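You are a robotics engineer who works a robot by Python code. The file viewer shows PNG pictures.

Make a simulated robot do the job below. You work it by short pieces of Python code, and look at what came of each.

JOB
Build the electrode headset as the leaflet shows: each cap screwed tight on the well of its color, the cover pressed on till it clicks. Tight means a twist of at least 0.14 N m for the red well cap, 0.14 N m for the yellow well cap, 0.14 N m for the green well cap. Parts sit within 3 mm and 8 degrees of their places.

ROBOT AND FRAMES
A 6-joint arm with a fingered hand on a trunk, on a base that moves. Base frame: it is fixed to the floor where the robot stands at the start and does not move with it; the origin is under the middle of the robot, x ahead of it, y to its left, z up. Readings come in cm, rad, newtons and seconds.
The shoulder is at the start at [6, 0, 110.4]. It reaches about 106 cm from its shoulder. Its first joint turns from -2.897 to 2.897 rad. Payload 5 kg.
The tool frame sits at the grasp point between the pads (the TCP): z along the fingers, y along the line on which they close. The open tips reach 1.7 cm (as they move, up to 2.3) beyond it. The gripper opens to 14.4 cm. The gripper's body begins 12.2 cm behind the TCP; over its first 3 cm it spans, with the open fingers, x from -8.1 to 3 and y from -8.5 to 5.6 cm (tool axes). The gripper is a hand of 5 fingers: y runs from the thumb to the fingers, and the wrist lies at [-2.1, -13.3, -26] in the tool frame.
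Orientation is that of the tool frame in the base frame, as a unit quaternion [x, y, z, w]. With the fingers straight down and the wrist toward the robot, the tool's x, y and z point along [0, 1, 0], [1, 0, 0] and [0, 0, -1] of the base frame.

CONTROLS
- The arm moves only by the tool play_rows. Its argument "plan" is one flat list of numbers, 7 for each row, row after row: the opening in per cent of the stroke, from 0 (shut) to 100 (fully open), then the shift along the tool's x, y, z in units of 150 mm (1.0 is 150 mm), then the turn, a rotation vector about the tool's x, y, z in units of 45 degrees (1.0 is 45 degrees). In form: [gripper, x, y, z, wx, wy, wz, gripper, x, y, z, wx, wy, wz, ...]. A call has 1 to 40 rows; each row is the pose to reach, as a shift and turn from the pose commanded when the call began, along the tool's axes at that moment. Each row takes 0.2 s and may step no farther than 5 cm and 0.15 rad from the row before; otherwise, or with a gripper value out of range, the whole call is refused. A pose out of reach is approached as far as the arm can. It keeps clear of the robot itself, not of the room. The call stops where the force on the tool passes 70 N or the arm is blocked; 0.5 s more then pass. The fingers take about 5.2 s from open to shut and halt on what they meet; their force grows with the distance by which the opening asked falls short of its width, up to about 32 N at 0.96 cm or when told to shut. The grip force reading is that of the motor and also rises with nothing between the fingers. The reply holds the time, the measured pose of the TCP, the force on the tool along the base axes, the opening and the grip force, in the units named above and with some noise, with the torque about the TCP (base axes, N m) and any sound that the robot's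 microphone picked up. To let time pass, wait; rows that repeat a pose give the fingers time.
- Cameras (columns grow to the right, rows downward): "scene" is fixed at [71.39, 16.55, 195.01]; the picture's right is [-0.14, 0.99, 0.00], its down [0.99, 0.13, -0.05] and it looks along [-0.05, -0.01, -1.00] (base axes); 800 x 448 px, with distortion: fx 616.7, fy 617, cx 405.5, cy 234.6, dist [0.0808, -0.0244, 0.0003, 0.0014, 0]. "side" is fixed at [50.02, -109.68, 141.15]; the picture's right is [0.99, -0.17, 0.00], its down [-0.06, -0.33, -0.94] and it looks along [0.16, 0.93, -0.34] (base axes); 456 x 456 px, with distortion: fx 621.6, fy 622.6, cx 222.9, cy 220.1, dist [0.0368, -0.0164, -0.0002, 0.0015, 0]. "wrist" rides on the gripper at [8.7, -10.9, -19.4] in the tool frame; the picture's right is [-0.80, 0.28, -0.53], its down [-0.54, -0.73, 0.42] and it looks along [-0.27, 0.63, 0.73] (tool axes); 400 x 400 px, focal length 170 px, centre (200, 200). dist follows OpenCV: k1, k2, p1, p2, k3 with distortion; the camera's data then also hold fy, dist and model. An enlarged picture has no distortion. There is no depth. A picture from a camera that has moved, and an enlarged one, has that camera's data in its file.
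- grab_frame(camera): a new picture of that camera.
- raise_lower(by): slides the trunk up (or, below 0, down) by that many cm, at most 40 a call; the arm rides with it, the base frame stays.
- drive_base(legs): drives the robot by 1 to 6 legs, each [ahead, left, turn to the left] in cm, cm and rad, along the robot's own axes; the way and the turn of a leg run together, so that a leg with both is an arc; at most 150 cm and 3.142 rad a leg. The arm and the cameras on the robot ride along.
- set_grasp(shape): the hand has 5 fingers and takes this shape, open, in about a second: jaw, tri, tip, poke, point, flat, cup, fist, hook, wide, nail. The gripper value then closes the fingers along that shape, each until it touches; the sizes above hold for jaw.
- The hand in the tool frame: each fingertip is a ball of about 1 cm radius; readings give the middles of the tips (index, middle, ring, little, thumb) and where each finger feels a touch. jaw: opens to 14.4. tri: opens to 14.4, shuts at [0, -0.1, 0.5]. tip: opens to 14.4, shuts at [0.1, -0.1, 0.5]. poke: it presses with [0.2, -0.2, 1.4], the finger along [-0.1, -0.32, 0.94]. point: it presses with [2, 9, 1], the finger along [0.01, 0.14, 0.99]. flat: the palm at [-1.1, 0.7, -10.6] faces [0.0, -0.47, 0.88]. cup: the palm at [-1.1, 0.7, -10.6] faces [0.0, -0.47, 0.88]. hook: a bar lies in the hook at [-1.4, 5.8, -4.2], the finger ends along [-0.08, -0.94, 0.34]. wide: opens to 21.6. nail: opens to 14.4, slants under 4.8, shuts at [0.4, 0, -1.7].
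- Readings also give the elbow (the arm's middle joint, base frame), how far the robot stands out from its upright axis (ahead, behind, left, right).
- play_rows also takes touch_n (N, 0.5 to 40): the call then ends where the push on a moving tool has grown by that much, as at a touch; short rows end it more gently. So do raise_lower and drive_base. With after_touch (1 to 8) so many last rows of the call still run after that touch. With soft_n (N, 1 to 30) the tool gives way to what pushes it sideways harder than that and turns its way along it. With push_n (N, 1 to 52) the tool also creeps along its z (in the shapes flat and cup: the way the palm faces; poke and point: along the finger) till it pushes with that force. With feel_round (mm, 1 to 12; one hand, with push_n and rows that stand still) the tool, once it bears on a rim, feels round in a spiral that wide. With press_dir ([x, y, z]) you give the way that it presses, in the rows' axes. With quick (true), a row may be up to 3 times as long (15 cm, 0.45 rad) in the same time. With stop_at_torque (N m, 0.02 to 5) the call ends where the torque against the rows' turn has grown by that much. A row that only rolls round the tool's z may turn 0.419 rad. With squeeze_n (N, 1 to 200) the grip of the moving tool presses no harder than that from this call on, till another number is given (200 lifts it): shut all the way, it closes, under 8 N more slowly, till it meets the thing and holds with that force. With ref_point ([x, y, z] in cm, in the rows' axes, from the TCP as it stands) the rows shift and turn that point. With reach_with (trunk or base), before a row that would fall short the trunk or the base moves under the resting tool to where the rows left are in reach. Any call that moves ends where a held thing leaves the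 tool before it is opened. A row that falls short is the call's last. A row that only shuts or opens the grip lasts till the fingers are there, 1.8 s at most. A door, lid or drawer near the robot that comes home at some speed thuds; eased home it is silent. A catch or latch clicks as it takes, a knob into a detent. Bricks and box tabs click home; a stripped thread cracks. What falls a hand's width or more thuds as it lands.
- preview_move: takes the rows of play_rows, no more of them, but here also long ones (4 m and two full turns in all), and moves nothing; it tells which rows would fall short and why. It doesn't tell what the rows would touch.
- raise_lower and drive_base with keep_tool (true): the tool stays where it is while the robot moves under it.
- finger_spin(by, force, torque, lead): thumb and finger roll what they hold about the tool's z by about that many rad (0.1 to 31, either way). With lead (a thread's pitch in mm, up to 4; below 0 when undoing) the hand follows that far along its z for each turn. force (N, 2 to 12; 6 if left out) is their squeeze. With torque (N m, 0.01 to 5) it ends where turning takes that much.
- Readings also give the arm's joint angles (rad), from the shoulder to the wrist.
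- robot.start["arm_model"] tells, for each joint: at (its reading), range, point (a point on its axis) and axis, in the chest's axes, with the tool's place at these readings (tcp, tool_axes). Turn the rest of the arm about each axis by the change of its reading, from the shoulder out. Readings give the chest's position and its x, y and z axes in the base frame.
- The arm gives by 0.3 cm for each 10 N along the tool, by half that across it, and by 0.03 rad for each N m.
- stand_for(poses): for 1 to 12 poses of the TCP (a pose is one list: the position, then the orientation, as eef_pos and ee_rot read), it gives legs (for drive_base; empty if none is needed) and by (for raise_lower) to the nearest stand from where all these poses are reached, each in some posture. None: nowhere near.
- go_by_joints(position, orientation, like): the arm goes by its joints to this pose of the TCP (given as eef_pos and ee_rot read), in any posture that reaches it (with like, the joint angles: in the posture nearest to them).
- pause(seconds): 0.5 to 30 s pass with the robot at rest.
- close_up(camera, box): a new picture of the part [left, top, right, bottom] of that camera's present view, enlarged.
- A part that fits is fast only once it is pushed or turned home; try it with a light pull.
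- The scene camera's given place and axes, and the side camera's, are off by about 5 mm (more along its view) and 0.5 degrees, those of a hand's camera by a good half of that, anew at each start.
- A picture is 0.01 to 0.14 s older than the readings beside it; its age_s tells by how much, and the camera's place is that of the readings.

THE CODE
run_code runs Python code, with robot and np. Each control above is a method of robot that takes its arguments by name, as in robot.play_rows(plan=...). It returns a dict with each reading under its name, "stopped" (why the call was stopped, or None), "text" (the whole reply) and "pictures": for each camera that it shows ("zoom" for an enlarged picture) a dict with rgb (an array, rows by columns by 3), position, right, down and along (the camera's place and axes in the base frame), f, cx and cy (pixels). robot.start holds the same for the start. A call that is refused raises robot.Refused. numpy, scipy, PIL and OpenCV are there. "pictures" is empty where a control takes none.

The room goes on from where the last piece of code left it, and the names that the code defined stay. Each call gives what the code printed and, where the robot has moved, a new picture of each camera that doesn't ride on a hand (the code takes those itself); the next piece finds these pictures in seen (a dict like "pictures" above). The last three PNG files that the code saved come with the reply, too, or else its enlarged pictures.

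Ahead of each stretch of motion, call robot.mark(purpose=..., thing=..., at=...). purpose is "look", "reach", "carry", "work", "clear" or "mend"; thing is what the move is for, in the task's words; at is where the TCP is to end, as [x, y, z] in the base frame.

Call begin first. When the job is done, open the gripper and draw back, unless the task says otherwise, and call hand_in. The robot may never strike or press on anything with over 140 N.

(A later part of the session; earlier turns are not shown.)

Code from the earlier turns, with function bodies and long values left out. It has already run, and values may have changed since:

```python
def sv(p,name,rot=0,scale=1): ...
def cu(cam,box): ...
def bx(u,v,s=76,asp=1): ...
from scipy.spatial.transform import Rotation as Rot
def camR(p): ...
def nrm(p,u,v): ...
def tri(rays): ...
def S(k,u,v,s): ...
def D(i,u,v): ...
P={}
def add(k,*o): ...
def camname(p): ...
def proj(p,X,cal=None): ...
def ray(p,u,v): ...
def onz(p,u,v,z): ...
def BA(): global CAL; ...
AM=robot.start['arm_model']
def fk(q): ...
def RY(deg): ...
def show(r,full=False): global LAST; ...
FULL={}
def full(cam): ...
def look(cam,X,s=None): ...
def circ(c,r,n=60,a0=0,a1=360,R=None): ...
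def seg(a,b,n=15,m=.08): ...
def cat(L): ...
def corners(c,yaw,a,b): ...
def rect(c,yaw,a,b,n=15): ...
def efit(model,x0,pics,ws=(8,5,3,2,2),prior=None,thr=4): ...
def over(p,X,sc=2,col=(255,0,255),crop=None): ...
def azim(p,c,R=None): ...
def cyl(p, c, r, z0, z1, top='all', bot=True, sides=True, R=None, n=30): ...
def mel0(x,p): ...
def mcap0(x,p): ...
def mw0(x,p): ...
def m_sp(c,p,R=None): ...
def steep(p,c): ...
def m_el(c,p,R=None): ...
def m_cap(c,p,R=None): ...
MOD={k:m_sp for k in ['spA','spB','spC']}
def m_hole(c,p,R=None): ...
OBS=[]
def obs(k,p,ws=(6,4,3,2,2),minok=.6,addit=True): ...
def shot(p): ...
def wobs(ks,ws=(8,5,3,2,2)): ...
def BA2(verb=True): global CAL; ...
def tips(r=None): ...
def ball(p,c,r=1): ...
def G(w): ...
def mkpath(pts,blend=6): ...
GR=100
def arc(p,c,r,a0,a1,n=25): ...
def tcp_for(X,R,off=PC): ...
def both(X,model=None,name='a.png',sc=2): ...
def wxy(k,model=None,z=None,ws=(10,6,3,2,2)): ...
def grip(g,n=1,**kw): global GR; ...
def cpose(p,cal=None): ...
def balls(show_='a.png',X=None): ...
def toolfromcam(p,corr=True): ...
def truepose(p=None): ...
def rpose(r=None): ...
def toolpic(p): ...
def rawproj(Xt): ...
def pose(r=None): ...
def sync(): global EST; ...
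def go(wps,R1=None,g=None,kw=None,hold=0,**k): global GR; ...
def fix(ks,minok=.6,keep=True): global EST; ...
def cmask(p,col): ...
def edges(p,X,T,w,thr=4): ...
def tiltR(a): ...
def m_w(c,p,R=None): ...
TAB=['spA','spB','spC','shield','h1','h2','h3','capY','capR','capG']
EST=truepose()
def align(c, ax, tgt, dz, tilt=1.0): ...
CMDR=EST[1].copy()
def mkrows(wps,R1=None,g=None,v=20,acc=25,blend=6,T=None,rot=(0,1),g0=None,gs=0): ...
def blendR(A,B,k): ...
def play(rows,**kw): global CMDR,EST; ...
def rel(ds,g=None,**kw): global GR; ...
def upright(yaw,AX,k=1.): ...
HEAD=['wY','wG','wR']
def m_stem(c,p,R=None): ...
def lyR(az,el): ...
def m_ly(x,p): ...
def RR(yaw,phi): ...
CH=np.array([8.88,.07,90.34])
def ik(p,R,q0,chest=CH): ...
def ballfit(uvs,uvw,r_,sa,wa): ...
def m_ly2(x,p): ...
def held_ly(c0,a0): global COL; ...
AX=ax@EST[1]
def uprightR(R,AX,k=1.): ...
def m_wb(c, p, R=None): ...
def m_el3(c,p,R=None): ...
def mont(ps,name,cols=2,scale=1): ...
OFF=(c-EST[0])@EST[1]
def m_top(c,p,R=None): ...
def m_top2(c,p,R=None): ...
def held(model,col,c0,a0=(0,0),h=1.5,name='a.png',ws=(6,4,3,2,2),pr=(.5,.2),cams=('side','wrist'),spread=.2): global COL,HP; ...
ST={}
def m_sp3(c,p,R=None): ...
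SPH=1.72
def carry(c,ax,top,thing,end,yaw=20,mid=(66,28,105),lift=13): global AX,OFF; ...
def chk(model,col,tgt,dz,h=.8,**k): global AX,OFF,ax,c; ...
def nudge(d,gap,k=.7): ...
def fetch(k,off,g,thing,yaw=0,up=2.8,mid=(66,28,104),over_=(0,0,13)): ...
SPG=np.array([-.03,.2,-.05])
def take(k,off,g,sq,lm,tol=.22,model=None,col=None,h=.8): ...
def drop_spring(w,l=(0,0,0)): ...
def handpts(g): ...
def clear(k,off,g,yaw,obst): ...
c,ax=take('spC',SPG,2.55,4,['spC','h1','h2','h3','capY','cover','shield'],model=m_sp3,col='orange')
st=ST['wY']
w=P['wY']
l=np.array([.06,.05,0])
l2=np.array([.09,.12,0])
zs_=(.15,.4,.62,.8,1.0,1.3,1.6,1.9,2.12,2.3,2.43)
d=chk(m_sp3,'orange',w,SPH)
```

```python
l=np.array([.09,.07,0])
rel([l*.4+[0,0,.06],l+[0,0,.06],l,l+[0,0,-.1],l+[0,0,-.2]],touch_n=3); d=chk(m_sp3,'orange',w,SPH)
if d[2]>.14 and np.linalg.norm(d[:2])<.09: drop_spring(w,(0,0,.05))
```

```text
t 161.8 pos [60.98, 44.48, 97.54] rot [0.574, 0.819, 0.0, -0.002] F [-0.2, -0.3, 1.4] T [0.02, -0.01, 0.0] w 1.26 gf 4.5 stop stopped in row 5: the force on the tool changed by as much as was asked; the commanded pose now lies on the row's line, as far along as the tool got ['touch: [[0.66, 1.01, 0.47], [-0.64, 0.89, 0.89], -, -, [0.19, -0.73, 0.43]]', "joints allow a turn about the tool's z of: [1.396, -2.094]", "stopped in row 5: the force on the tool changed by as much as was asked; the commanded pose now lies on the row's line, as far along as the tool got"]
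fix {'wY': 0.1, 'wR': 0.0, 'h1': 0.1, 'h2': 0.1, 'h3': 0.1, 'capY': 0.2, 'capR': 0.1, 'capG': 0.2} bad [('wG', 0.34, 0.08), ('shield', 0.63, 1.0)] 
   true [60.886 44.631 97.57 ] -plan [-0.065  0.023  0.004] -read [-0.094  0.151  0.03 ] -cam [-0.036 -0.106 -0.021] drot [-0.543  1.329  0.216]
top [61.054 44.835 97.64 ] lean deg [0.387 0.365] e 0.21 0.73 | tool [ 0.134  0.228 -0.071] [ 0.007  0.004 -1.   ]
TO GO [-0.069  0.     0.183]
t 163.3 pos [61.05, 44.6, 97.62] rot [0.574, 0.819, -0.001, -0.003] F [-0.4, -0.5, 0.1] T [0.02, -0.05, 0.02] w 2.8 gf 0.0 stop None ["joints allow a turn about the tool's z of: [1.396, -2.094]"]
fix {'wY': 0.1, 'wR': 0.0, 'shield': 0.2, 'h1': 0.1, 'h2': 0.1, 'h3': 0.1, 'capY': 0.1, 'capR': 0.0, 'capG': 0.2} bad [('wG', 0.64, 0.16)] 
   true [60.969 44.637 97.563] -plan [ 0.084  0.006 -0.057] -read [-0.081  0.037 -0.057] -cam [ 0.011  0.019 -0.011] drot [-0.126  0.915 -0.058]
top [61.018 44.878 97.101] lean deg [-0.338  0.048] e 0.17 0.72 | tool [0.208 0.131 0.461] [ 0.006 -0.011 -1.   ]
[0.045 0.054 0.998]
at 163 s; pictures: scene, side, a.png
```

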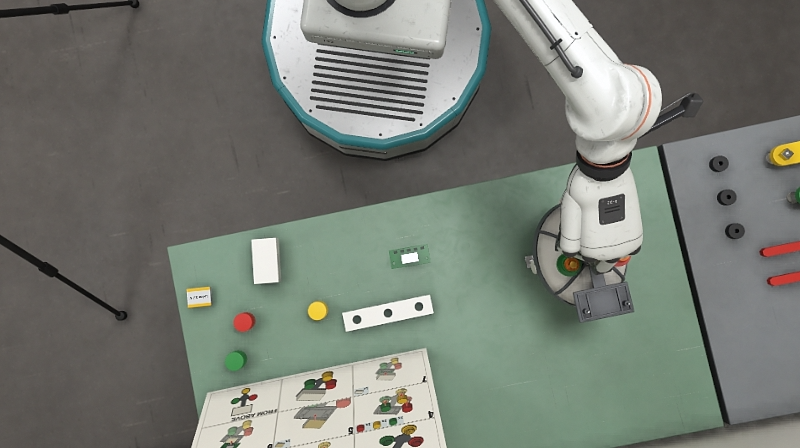

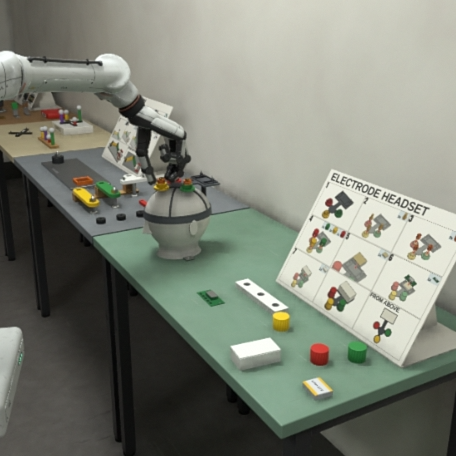

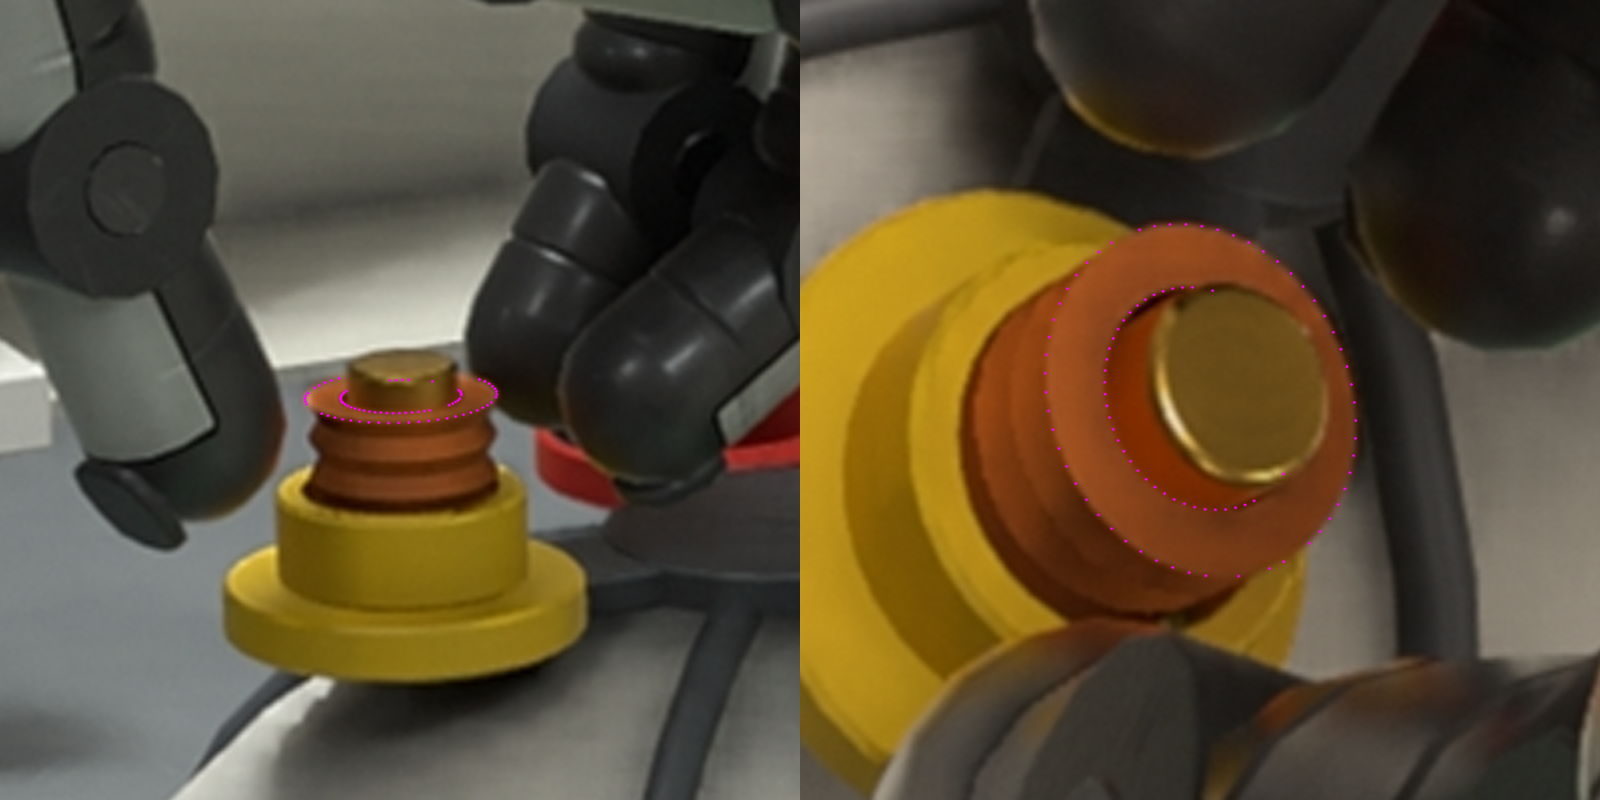

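```python
CPG=np.array([0,.15,-.27]); CH_=2.75
def m_cap3(c,p,R=None): return cyl(p,c,1.706,-2.75,0,'all',True,True,R=R)
def fetch(k,off,g,thing,yaw=0,up=2.8,mid=(66,28,104),over_=(0,0,13),gs=2.5):
    X=P[k]; R=RY(yaw); tgt=tcp_for(X,R,off); p0=EST[0]
    o=obs(k,look('side',X),addit=False); o2=obs(k,look('scene',X),addit=False); print(o,o2)
    assert (o and o[-1] and max(np.abs(o[2]))<.1) or (o2 and o2[-1] and max(np.abs(o2[2]))<.1),'moved?'
    robot.mark(purpose='reach',thing=thing,at=tgt.tolist())
    go([p0+[0,0,7.5],np.array(mid,float),tgt+over_,tgt+[0,0,up]],R,G(g),v=24,acc=28,blend=10,rot=(.1,.85),g0=GR,gs=gs)
    o=obs(k,look('side',X),addit=False); print(o)
    fix(list(dict.fromkeys(TAB+[k,'cover'])),minok=.5); print('in tool',(X-EST[0])@EST[1])
    both(X-[0,0,.5],lambda p:MOD[k](X,p))
    return any(o_['k']==k and shot(o_['p'])==shot(FULL['wrist']) for o_ in OBS)
if fetch('capY',CPG,4.6,'yellow well cap',10,up=3.0,mid=(66,27,104)):
    c,ax=take('capY',CPG,4.2,9,TAB+['cover'],model=m_cap3,col='yellow',h=1.3)
```

```text
('capY', 'side', [0.0, 0.01], 0.23, 1.0, True) ('capY', 'scene', [-0.0, -0.0], 0.27, 1.0, True)
t 167.4 pos [81.9, 1.67, 81.71] rot [0.644, 0.765, 0.0, -0.001] F [0.2, -0.1, -0.1] T [0.0, -0.05, 0.02] w 4.52 gf 0.1 stop None ["joints allow a turn about the tool's z of: [0.0, -1.745]"]
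('capY', 'side', [0.0, 0.0], 0.24, 1.0, True)
fix {'h1': 0.2, 'h2': 0.1, 'h3': 0.1, 'capY': 0.1} bad [('capR', 0.42, 0.38), ('capG', 0.47, 0.12), ('cover', nan, 0.0)] 
   true [81.816  1.784 81.725] -plan [0.118 0.254 0.075] -read [-0.084  0.114  0.015] -cam [-0.042 -0.028 -0.044] drot [ 1.354  1.217 -1.807]
in tool [-0.231 -0.002  2.805]
t 169.2 pos [81.89, 1.4, 78.67] rot [0.644, 0.765, 0.001, -0.001] F [0.1, 0.2, -1.0] T [-0.01, -0.03, 0.02] w 4.39 gf 0.1 stop None ["joints allow a turn about the tool's z of: [0.0, -1.745]"]
fix {'h1': 0.1, 'h2': 0.1, 'h3': 0.1, 'capY': 0.1, 'capR': 0.0} bad [('capG', 0.66, 0.15), ('cover', 0.0, 0.02)] 
   true [81.67   1.468 78.667] -plan [-0.057 -0.125  0.017] -read [-0.22   0.068 -0.003] -cam [-0.064 -0.083  0.118] drot [-0.734 -2.774 -0.867]
err [0.056 0.038 0.017] [[1.21, 3.14, 0.52], [-1.12, 3.12, 0.47], [-3.47, -0.98, -7.91], [-5.2, -1.06, -8.87], [0.01, -3.15, 0.42]]
t 170.9 pos [81.9, 1.39, 78.7] rot [0.644, 0.765, 0.0, 0.0] F [0.4, 0.4, -0.3] T [-0.01, -0.02, 0.0] w 2.85 gf 6.6 stop None ['mean force: [0.0, -0.01, 0.22]', 'touch: [[0.82, 1.58, 0.46], [-0.89, 1.5, 0.49], -, -, [0.13, -1.53, 0.27]]', "joints allow a turn about the tool's z of: [0.0, -1.745]"]
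[[1.18, 2.28, 0.43], [-1.17, 2.31, 0.51], [-3.54, -0.91, -8.55], [-5.06, -0.99, -9.44], [0.12, -2.66, 0.46]]
fix {'h1': 0.1, 'h2': 0.0, 'h3': 0.1, 'capR': 0.0} bad [('capG', 0.6, 0.16), ('cover', nan, 0.0)] 
   true [81.669  1.505 78.685] -plan [-0.001  0.037  0.018] -read [-0.231  0.115 -0.015] -cam [-0.068 -0.05   0.106] drot [-0.764 -0.797  0.213]
top [81.755  1.521 78.925] lean deg [-0.288 -0.278] e 0.23 0.72 | tool [ 0.001  0.088 -0.239] [-0.006 -0.005 -1.   ]
at 171 s; pictures: scene, side, a.png
```

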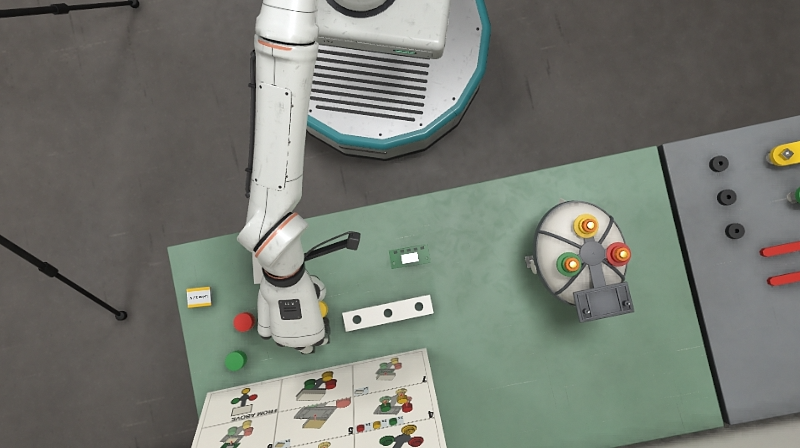

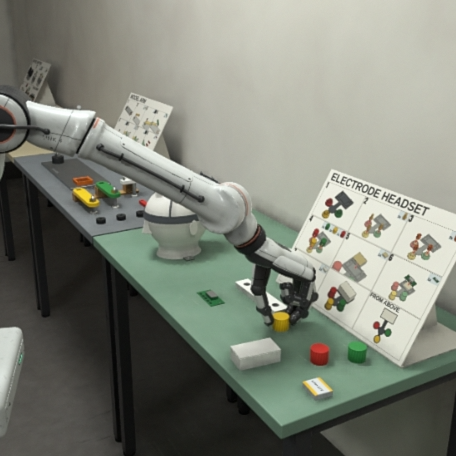

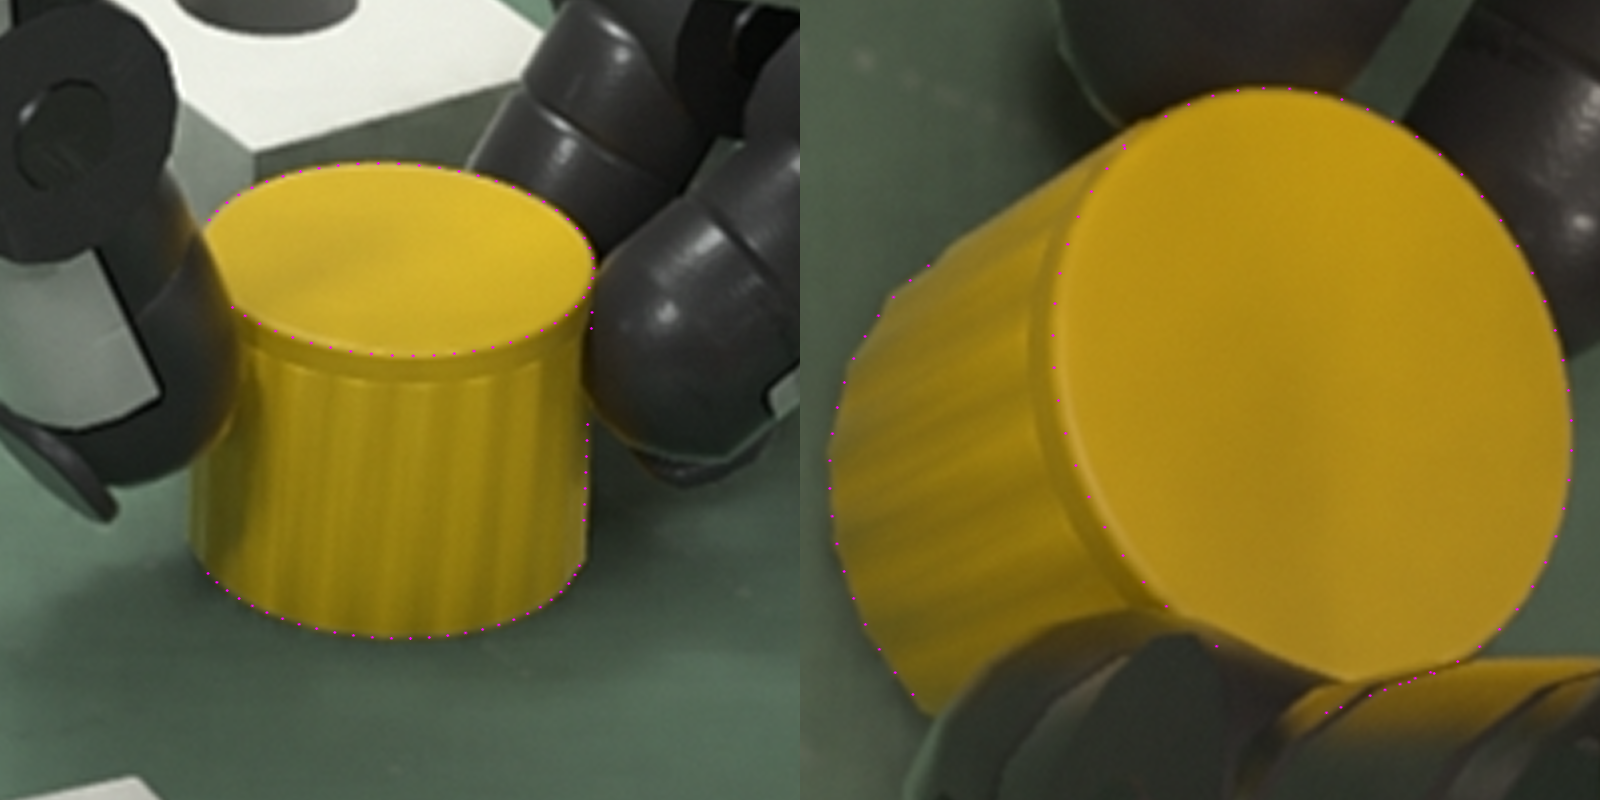

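```python
import inspect
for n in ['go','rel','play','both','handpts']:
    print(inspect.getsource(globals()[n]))
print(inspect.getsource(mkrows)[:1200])
print(LAST['text'])
print(TAB,HEAD)
FULL.pop('side',None); FULL.pop('scene',None)
a=full('scene'); b=full('side'); w=full('wrist')
from PIL import Image
Image.fromarray(a['rgb']).save('s1.png'); Image.fromarray(b['rgb']).save('s2.png'); Image.fromarray(w['rgb']).resize((800,800)).save('s3.png')
```

```text
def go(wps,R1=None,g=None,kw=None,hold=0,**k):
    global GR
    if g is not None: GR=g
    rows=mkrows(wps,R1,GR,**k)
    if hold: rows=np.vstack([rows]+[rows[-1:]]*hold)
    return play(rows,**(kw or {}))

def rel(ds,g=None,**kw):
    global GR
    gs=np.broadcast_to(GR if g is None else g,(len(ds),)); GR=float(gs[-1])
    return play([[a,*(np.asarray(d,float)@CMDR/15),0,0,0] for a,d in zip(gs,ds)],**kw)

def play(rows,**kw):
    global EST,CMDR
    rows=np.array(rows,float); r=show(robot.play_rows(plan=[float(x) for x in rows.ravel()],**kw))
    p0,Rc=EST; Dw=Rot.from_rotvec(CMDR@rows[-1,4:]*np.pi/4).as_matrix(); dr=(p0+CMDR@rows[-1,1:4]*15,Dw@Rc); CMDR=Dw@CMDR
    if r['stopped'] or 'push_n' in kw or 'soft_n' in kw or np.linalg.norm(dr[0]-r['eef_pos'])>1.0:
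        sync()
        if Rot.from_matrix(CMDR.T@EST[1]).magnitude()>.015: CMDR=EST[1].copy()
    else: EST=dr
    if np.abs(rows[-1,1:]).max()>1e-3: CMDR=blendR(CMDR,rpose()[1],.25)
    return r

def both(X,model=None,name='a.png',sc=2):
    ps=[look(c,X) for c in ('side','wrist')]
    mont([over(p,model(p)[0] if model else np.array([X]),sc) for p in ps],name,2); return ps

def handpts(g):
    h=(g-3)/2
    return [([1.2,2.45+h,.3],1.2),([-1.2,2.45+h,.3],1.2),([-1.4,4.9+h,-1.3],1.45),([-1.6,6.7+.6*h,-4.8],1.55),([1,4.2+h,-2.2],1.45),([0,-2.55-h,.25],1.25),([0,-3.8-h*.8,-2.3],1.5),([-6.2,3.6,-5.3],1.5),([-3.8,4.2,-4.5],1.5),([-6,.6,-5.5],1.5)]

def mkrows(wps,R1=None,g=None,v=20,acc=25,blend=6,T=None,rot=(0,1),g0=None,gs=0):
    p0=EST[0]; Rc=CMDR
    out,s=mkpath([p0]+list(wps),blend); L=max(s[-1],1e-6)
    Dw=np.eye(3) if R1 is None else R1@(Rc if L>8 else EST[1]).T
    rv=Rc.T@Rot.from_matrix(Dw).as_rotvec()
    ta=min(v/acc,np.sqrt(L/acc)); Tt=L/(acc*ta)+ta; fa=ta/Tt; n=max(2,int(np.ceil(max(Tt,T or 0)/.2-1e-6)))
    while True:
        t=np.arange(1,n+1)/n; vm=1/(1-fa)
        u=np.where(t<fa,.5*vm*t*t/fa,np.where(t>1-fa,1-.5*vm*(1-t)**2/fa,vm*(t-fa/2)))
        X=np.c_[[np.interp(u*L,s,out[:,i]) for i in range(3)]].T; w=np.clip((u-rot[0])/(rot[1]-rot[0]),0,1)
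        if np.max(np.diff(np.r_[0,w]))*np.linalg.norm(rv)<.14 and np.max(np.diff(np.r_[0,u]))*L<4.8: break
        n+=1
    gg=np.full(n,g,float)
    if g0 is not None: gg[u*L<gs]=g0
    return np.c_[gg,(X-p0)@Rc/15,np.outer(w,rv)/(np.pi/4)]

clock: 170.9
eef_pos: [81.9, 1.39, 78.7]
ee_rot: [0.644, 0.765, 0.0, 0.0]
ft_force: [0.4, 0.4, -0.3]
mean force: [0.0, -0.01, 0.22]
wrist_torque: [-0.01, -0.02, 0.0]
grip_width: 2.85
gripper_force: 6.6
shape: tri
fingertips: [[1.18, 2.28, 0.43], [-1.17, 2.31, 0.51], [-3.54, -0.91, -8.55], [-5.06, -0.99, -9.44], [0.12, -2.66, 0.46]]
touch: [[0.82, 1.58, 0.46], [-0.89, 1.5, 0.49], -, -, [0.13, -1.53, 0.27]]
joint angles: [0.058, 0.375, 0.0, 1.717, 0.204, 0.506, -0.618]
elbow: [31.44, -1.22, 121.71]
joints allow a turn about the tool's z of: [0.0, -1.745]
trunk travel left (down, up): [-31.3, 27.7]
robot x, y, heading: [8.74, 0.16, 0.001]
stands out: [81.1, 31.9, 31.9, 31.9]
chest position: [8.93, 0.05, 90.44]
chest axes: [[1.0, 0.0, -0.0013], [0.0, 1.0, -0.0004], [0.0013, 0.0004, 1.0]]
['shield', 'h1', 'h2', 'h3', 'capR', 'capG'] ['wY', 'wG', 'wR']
at 171 s; pictures: s1.png, s2.png, s3.png
```

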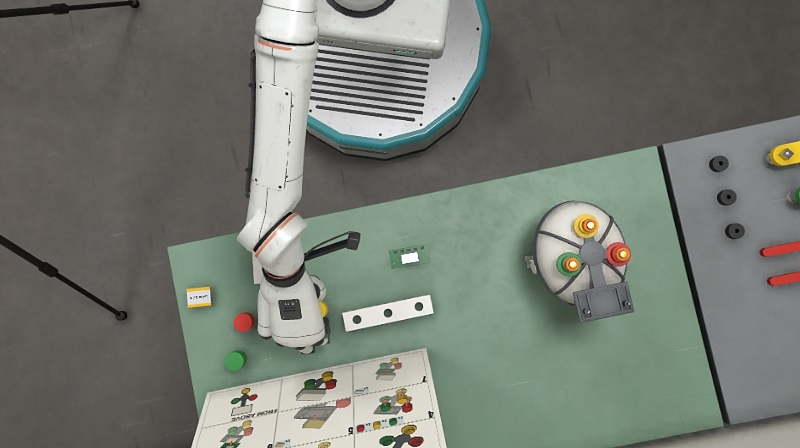

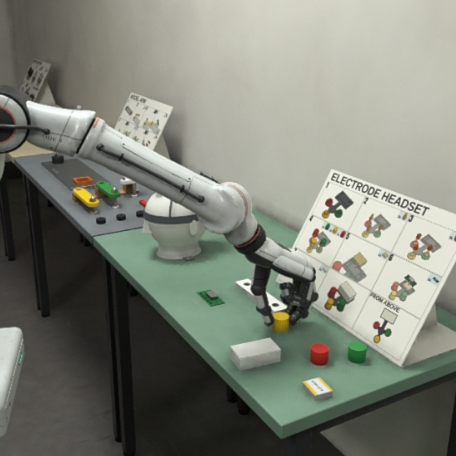

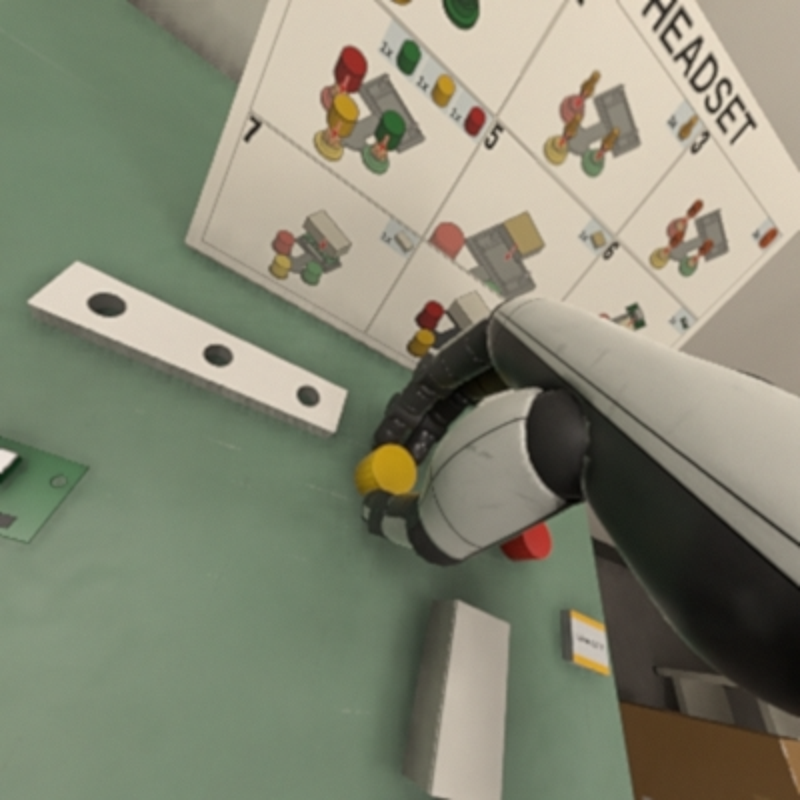

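```python
print(AM['range'], CH)
q=np.array(LAST['joint angles'])
for k,ys in (('wY',range(140,-71,-15)),):
    q0=q.copy()
    for y in range(10,141,10):
        q0,e=ik(tcp_for(P[k]+[0,0,2],RY(y),np.array([0,.09,-.24])),RY(y),q0)
    for y in ys:
        q0,e=ik(tcp_for(P[k]+[0,0,2],RY(y),np.array([0,.09,-.24])),RY(y),q0); print(k,y,q0.round(2),round(e,2))
```

```text
[[-2.86234, 2.86234], [-1.46608, 2.05949], [0.0, 0.0], [0.03491, 2.56563], [-2.86234, 2.86234], [-2.86234, 2.86234], [-3.00197, 3.00197]] [ 8.88  0.07 90.34]
wY 140 [-0.58  0.88  0.    0.44 -0.33  2.52 -2.65] 0.39
wY 125 [-0.56  0.69  0.    0.77 -0.06  2.09 -2.25] 0.0
wY 110 [-0.56  0.53  0.    1.01  0.09  1.77 -1.93] 0.0
wY 95 [-0.57  0.41  0.    1.2   0.16  1.5  -1.63] 0.0
wY 80 [-0.6   0.3   0.    1.34  0.16  1.26 -1.3 ] 0.0
wY 65 [-0.64  0.23  0.    1.44  0.07  1.08 -0.92] 0.0
wY 50 [-0.7   0.18  0.    1.5  -0.12  0.97 -0.49] 0.0
wY 35 [-0.77  0.16  0.    1.52 -0.39  0.96 -0.04] 0.0
wY 20 [-0.84  0.18  0.    1.5  -0.65  1.06  0.35] 0.0
wY 5 [-0.9   0.23  0.    1.44 -0.87  1.25  0.63] 0.0
wY -10 [-0.94  0.31  0.    1.34 -1.04  1.48  0.82] 0.0
wY -25 [-0.97  0.41  0.    1.2  -1.18  1.74  0.92] 0.0
wY -40 [-0.98  0.53  0.    1.01 -1.33  2.04  0.96] 0.0
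wY -55 [-0.98  0.69  0.    0.77 -1.55  2.41  0.88] 0.02
wY -70 [-0.96  0.79  0.    0.6  -1.83  2.79  0.75] 1.22
at 171 s; pictures: none, as the robot has not moved
```

```python
W_=P['wY']
carry(c,ax,W_+[0,0,1.42+.6+2.75],'yellow well cap',2.6,yaw=110,mid=(68,24,106))
d=chk(m_cap3,'yellow',W_,2.75,h=1.8)
```

```text
t 175.9 pos [60.91, 44.54, 100.55] rot [-0.174, 0.985, -0.002, 0.004] F [0.2, 0.3, -0.5] T [0.0, 0.03, 0.03] w 2.7 gf 8.9 stop None ['touch: [[0.77, 1.54, 0.49], [-0.94, 1.44, 0.52], -, -, [-0.04, -1.55, 0.3]]', "joints allow a turn about the tool's z of: [2.967, -0.349]"]
fix {'wY': 1.2, 'wG': 0.9} bad [('wR', 0.74, 0.1)] 
   true [ 60.845  44.601 100.34 ] -plan [-0.16  -0.141 -0.295] -read [-0.065  0.061 -0.21 ] -cam [ 0.327  0.054 -0.217] drot [ 0.783  6.737 -6.742]
top [ 60.799  44.61  100.743] lean deg [-1.492  1.299] e 0.38 0.69 | tool [ 0.04   0.024 -0.404] [ 0.014  0.029 -0.999]
TO GO [ 0.103  0.276 -1.892]
at 176 s; pictures: scene, side, a.png
```

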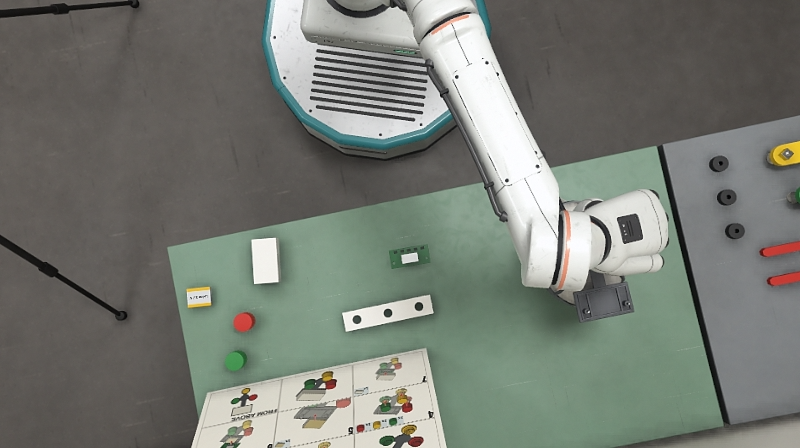

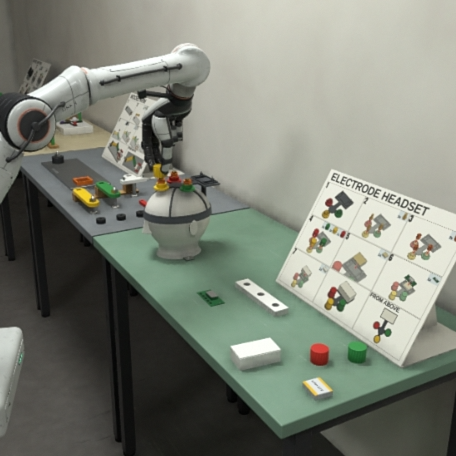

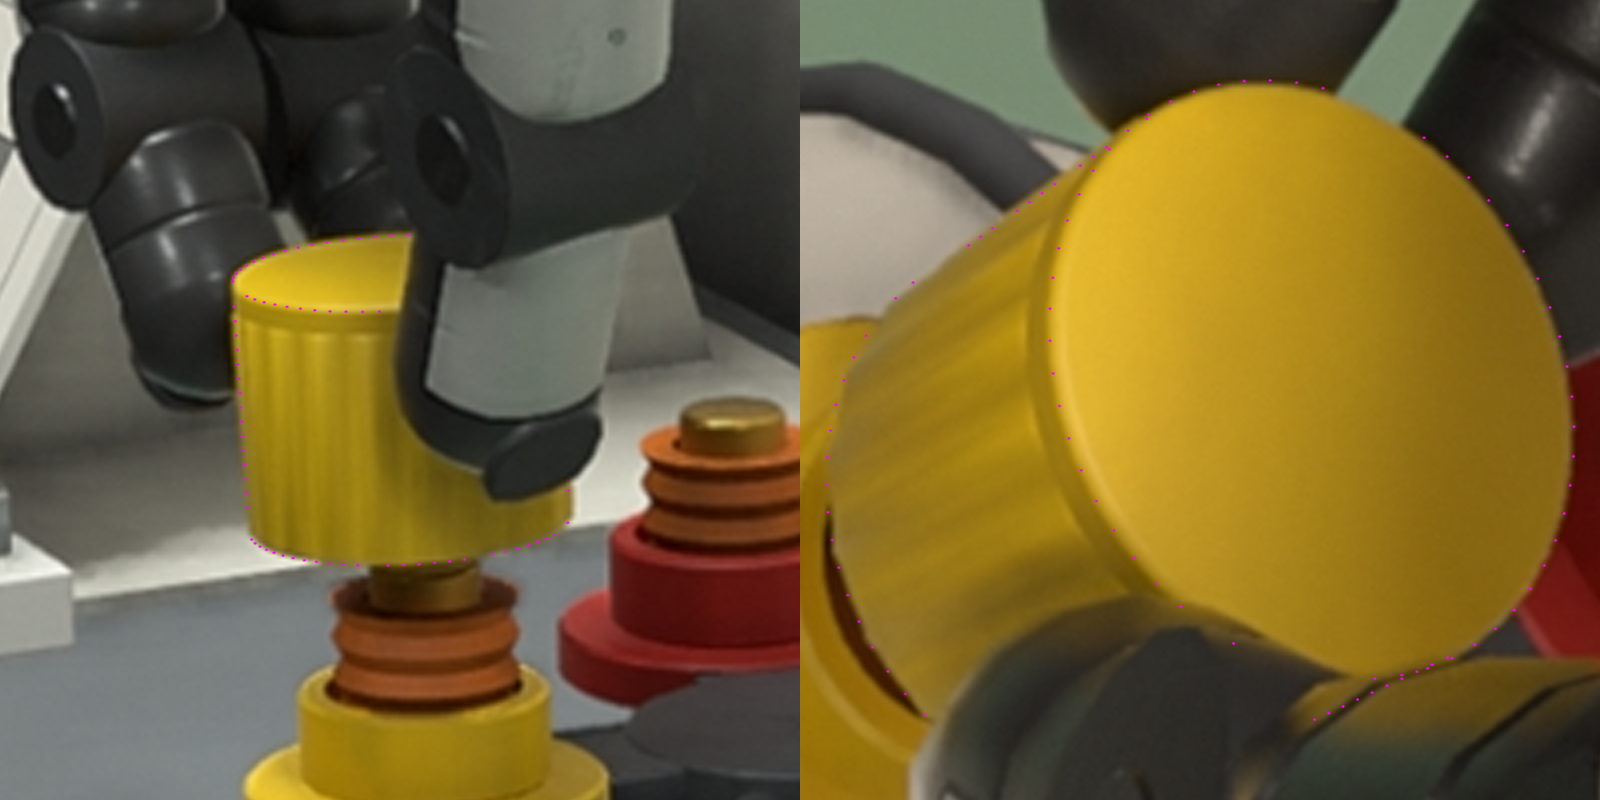

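```python
def settle(tgt,dz,gap,k=.8,tilt=.9,n=None):
    t,R=align(c,ax,tgt+[0,0,gap],dz,tilt); d=t-EST[0]; rv=CMDR.T@Rot.from_matrix(R@EST[1].T).as_rotvec()
    l=np.r_[d[:2]*k,0]; n=n or max(3,int(abs(d[2])/.35)+2); rows=[]
    for a in np.arange(1,n+1)/n:
        b=min(1,1.8*a); rows.append([GR,*((l*b+[0,0,d[2]*(3*a*a-2*a**3)])@CMDR/15),*(rv*b/(np.pi/4))])
    return play(rows)
settle(W_,2.75,.3)
d=chk(m_cap3,'yellow',W_,2.75,h=1.8)
```

```text
ref [60.871 44.548 97.995] to go [ 0.103  0.276 -1.592]
t 177.6 pos [61.01, 44.68, 99.0] rot [-0.174, 0.985, 0.009, -0.006] F [-0.7, 0.8, 0.5] T [0.04, 0.03, -0.03] w 2.7 gf 8.9 stop None ['touch: [[0.72, 1.6, 0.55], [-0.95, 1.5, 0.51], -, -, [-0.07, -1.62, 0.3]]', "joints allow a turn about the tool's z of: [2.967, -0.349]"]
Traceback (most recent call last):
  File "code92", line 8, in <module>
    d=chk(m_cap3,'yellow',W_,2.75,h=1.8)
  File "code70", line 9, in chk
    fix(HEAD+TAB,minok=.35); a=EST[1]@AX; c,ax=held(model,col,EST[0]+EST[1]@OFF,a[:2],h=h,**k); OFF=(c-EST[0])@EST[1]; AX=ax@EST[1]
    ~~~^^^^^^^^^^^^^^^^^^^^
  File "code31", line 37, in fix
    O=OBS[n0:]; key=shot(O[-1]['p'])
                         ~^^^^
IndexError: list index out of range
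at 178 s; pictures: scene, side, 1597_zoom.png, 1599_zoom.png, 1601_zoom.png
```

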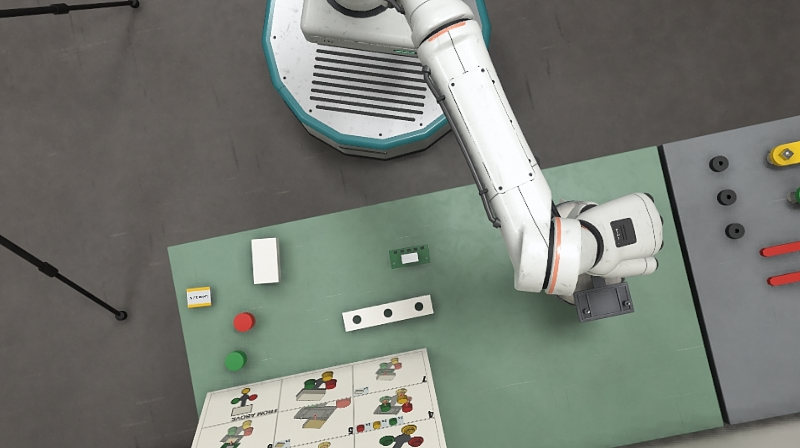

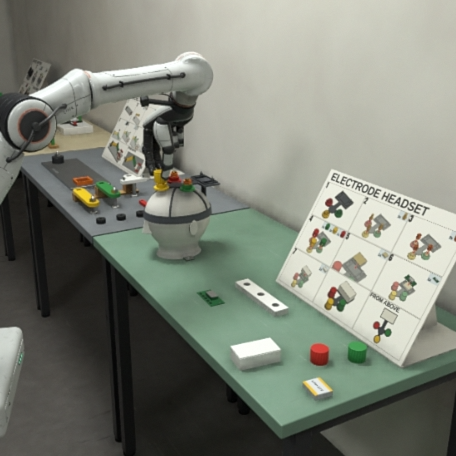

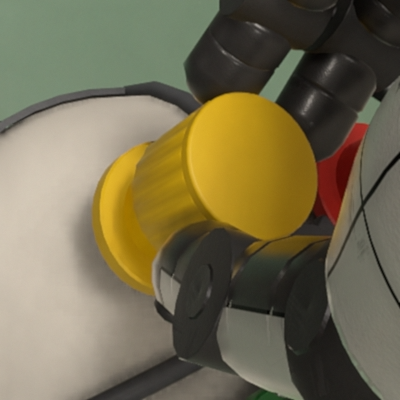

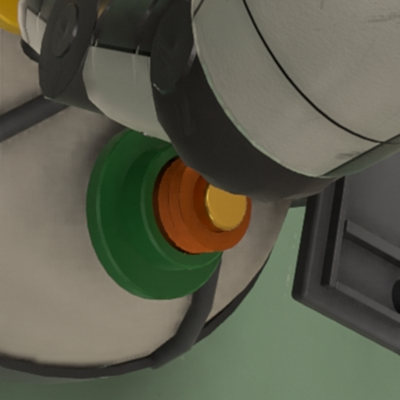

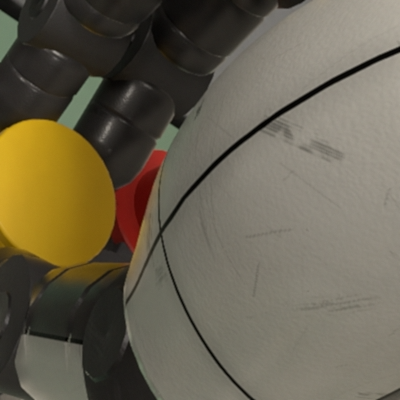

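```python
for k in HEAD:
    print(obs(k,look('wrist',P[k]),ws=(12,8,5,3,2,2),minok=.1,addit=False))
```

```text
('wY', 'wrist', [0.03, 0.03], 0.27, 0.26, True)
('wG', 'wrist', [0.09, -0.06], 0.45, 0.31, True)
('wR', 'wrist', [-0.06, 0.01], 0.21, 0.06, False)
at 178 s; pictures: 1604_zoom.png, 1606_zoom.png, 1608_zoom.png
```

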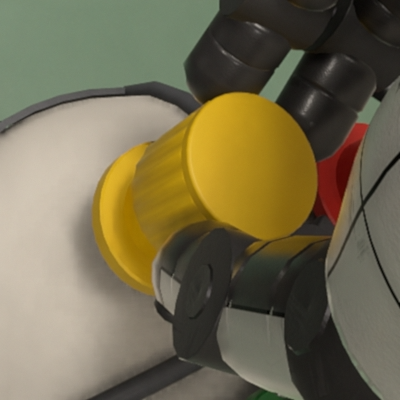

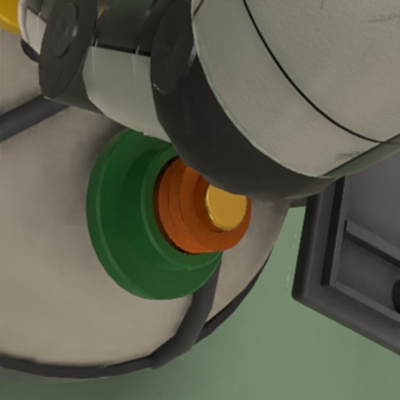

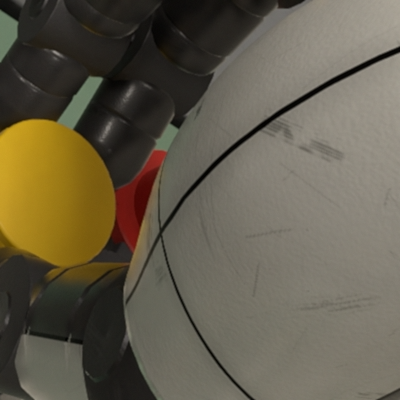

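```python
def chk(model,col,tgt,dz,h=.8,lm=None,minok=.2,**k):
    global OFF,AX,c,ax
    fix(lm or HEAD,minok=minok,keep=False); a=EST[1]@AX; c,ax=held(model,col,EST[0]+EST[1]@OFF,a[:2],h=h,**k); OFF=(c-EST[0])@EST[1]; AX=ax@EST[1]
    d=tgt-(c-ax*dz); print('TO GO',d); return d
d=chk(m_cap3,'yellow',W_,2.75,h=1.8)
mont([over(p,MOD['wY'](P['wY'],p)[0],4,crop=800) for p in HP],'b.png',2)
```

```text
fix {'wY': 0.5, 'wG': 0.5} bad [('wR', 0.31, 0.06)] 
   true [60.848 44.624 98.725] -plan [-0.123 -0.16  -0.024] -read [-0.162 -0.056 -0.275] -cam [ 0.043  0.082 -0.099] drot [ -4.746 -15.253  16.393]
top [60.828 44.689 99.029] lean deg [-1.487  0.71 ] e 0.28 0.57 | tool [-0.005  0.073 -0.303] [ 0.02   0.037 -0.999]
TO GO [ 0.073  0.169 -0.177]
at 178 s; pictures: a.png, b.png
```

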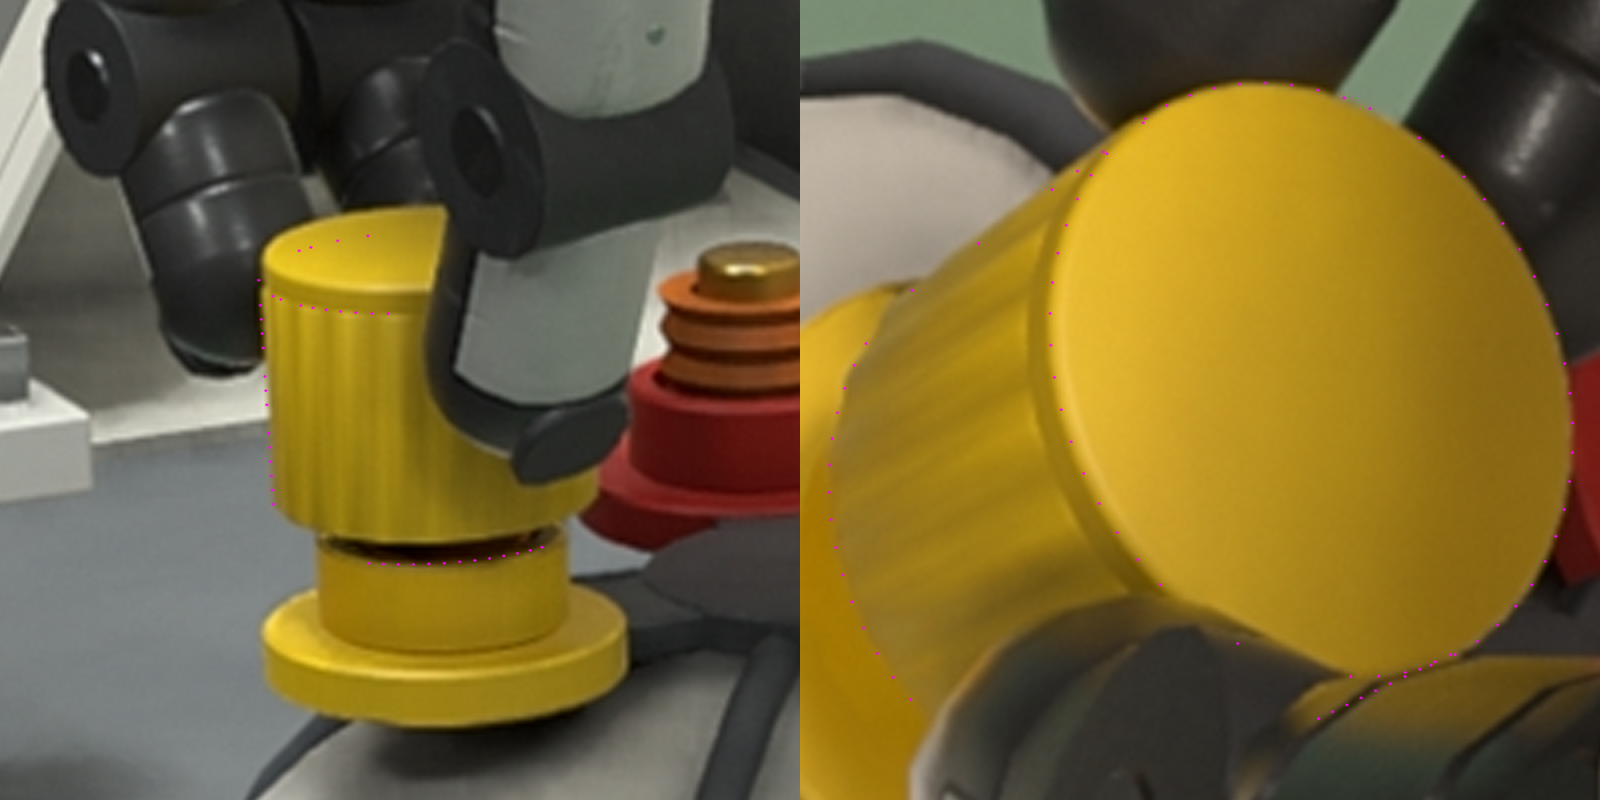

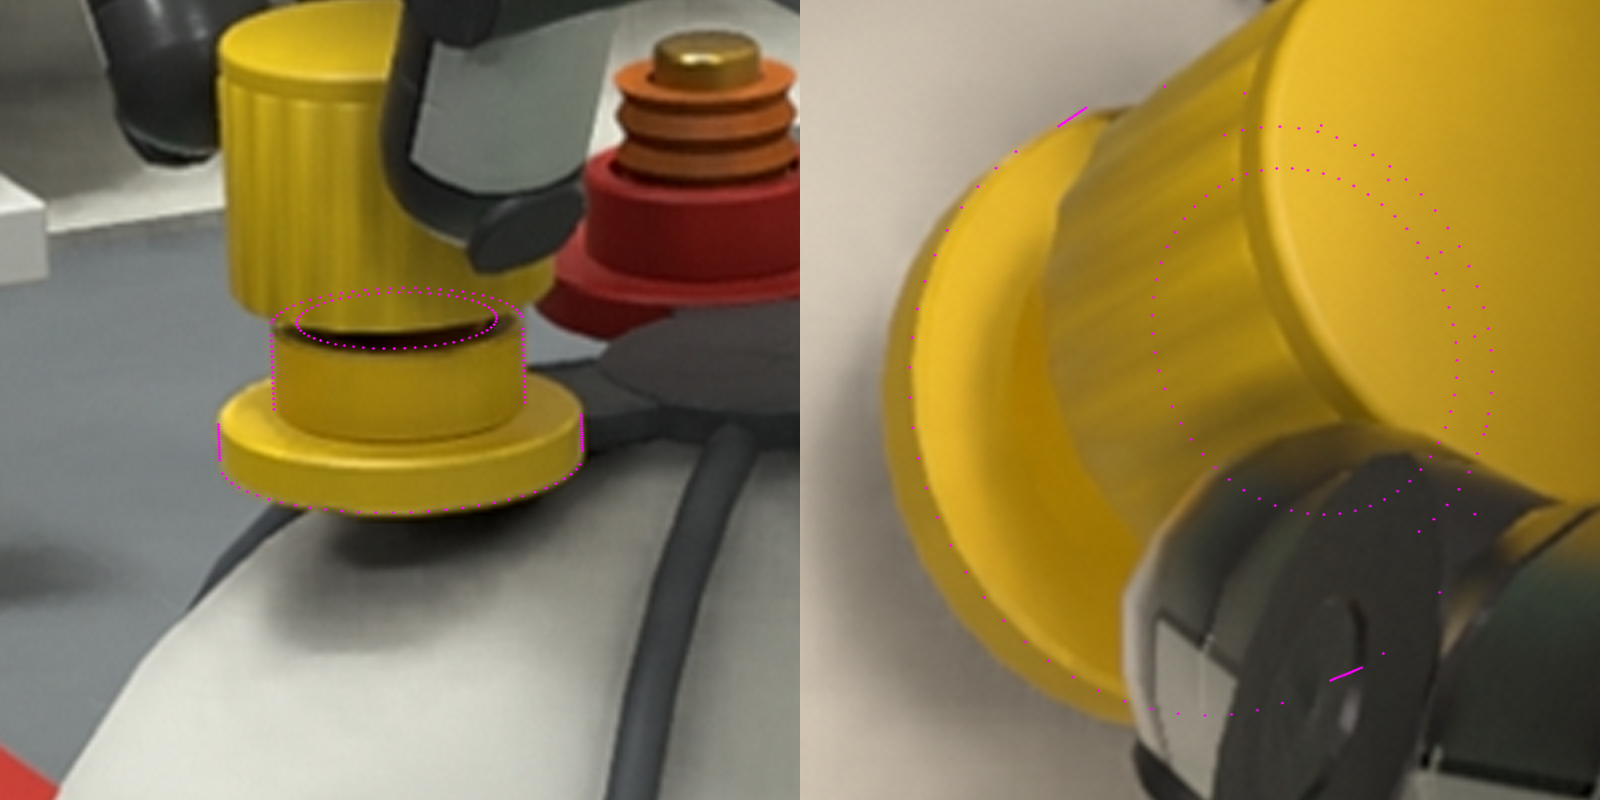

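```python
def m_w2(c,p,R=None):
    a=azim(p,c,np.eye(3))
    return cat([circ(c+[0,0,-1.55],1.943,40,a-85,a+88),circ(c+[0,0,-1.06],1.943,40,a-85,a+88),cyl(p,c,1.943,-1.55,-1.06,None,False,True,n=8),circ(c+[0,0,-1.06],1.344,20,a-85,a+88)])
def m_wfull(c,p,R=None):
    a=azim(p,c,np.eye(3))
    return cat([m_w2(c,p),cyl(p,c,1.344,-1.06,0,None,False,True,n=12),circ(c,1.344,20,a-85,a+88),circ(c,1.068,20,a-85,a+88),circ(c+[0,0,1.42],.555,30,a,a+360),circ(c+[0,0,1.0],.97,30,a,a+360)])
p=look('wrist',P['wG']); p2=look('wrist',P['wY']); p3=look('side',P['wG'])
mont([over(p,m_wfull(P['wG'],p)[0],4,crop=800),over(p2,m_w2(P['wY'],p2)[0],4,crop=800)],'a.png',2)
mont([over(p3,m_wfull(P['wG'],p3)[0],4,crop=800)],'b.png',1)
```

```text
at 178 s; pictures: a.png, b.png
```

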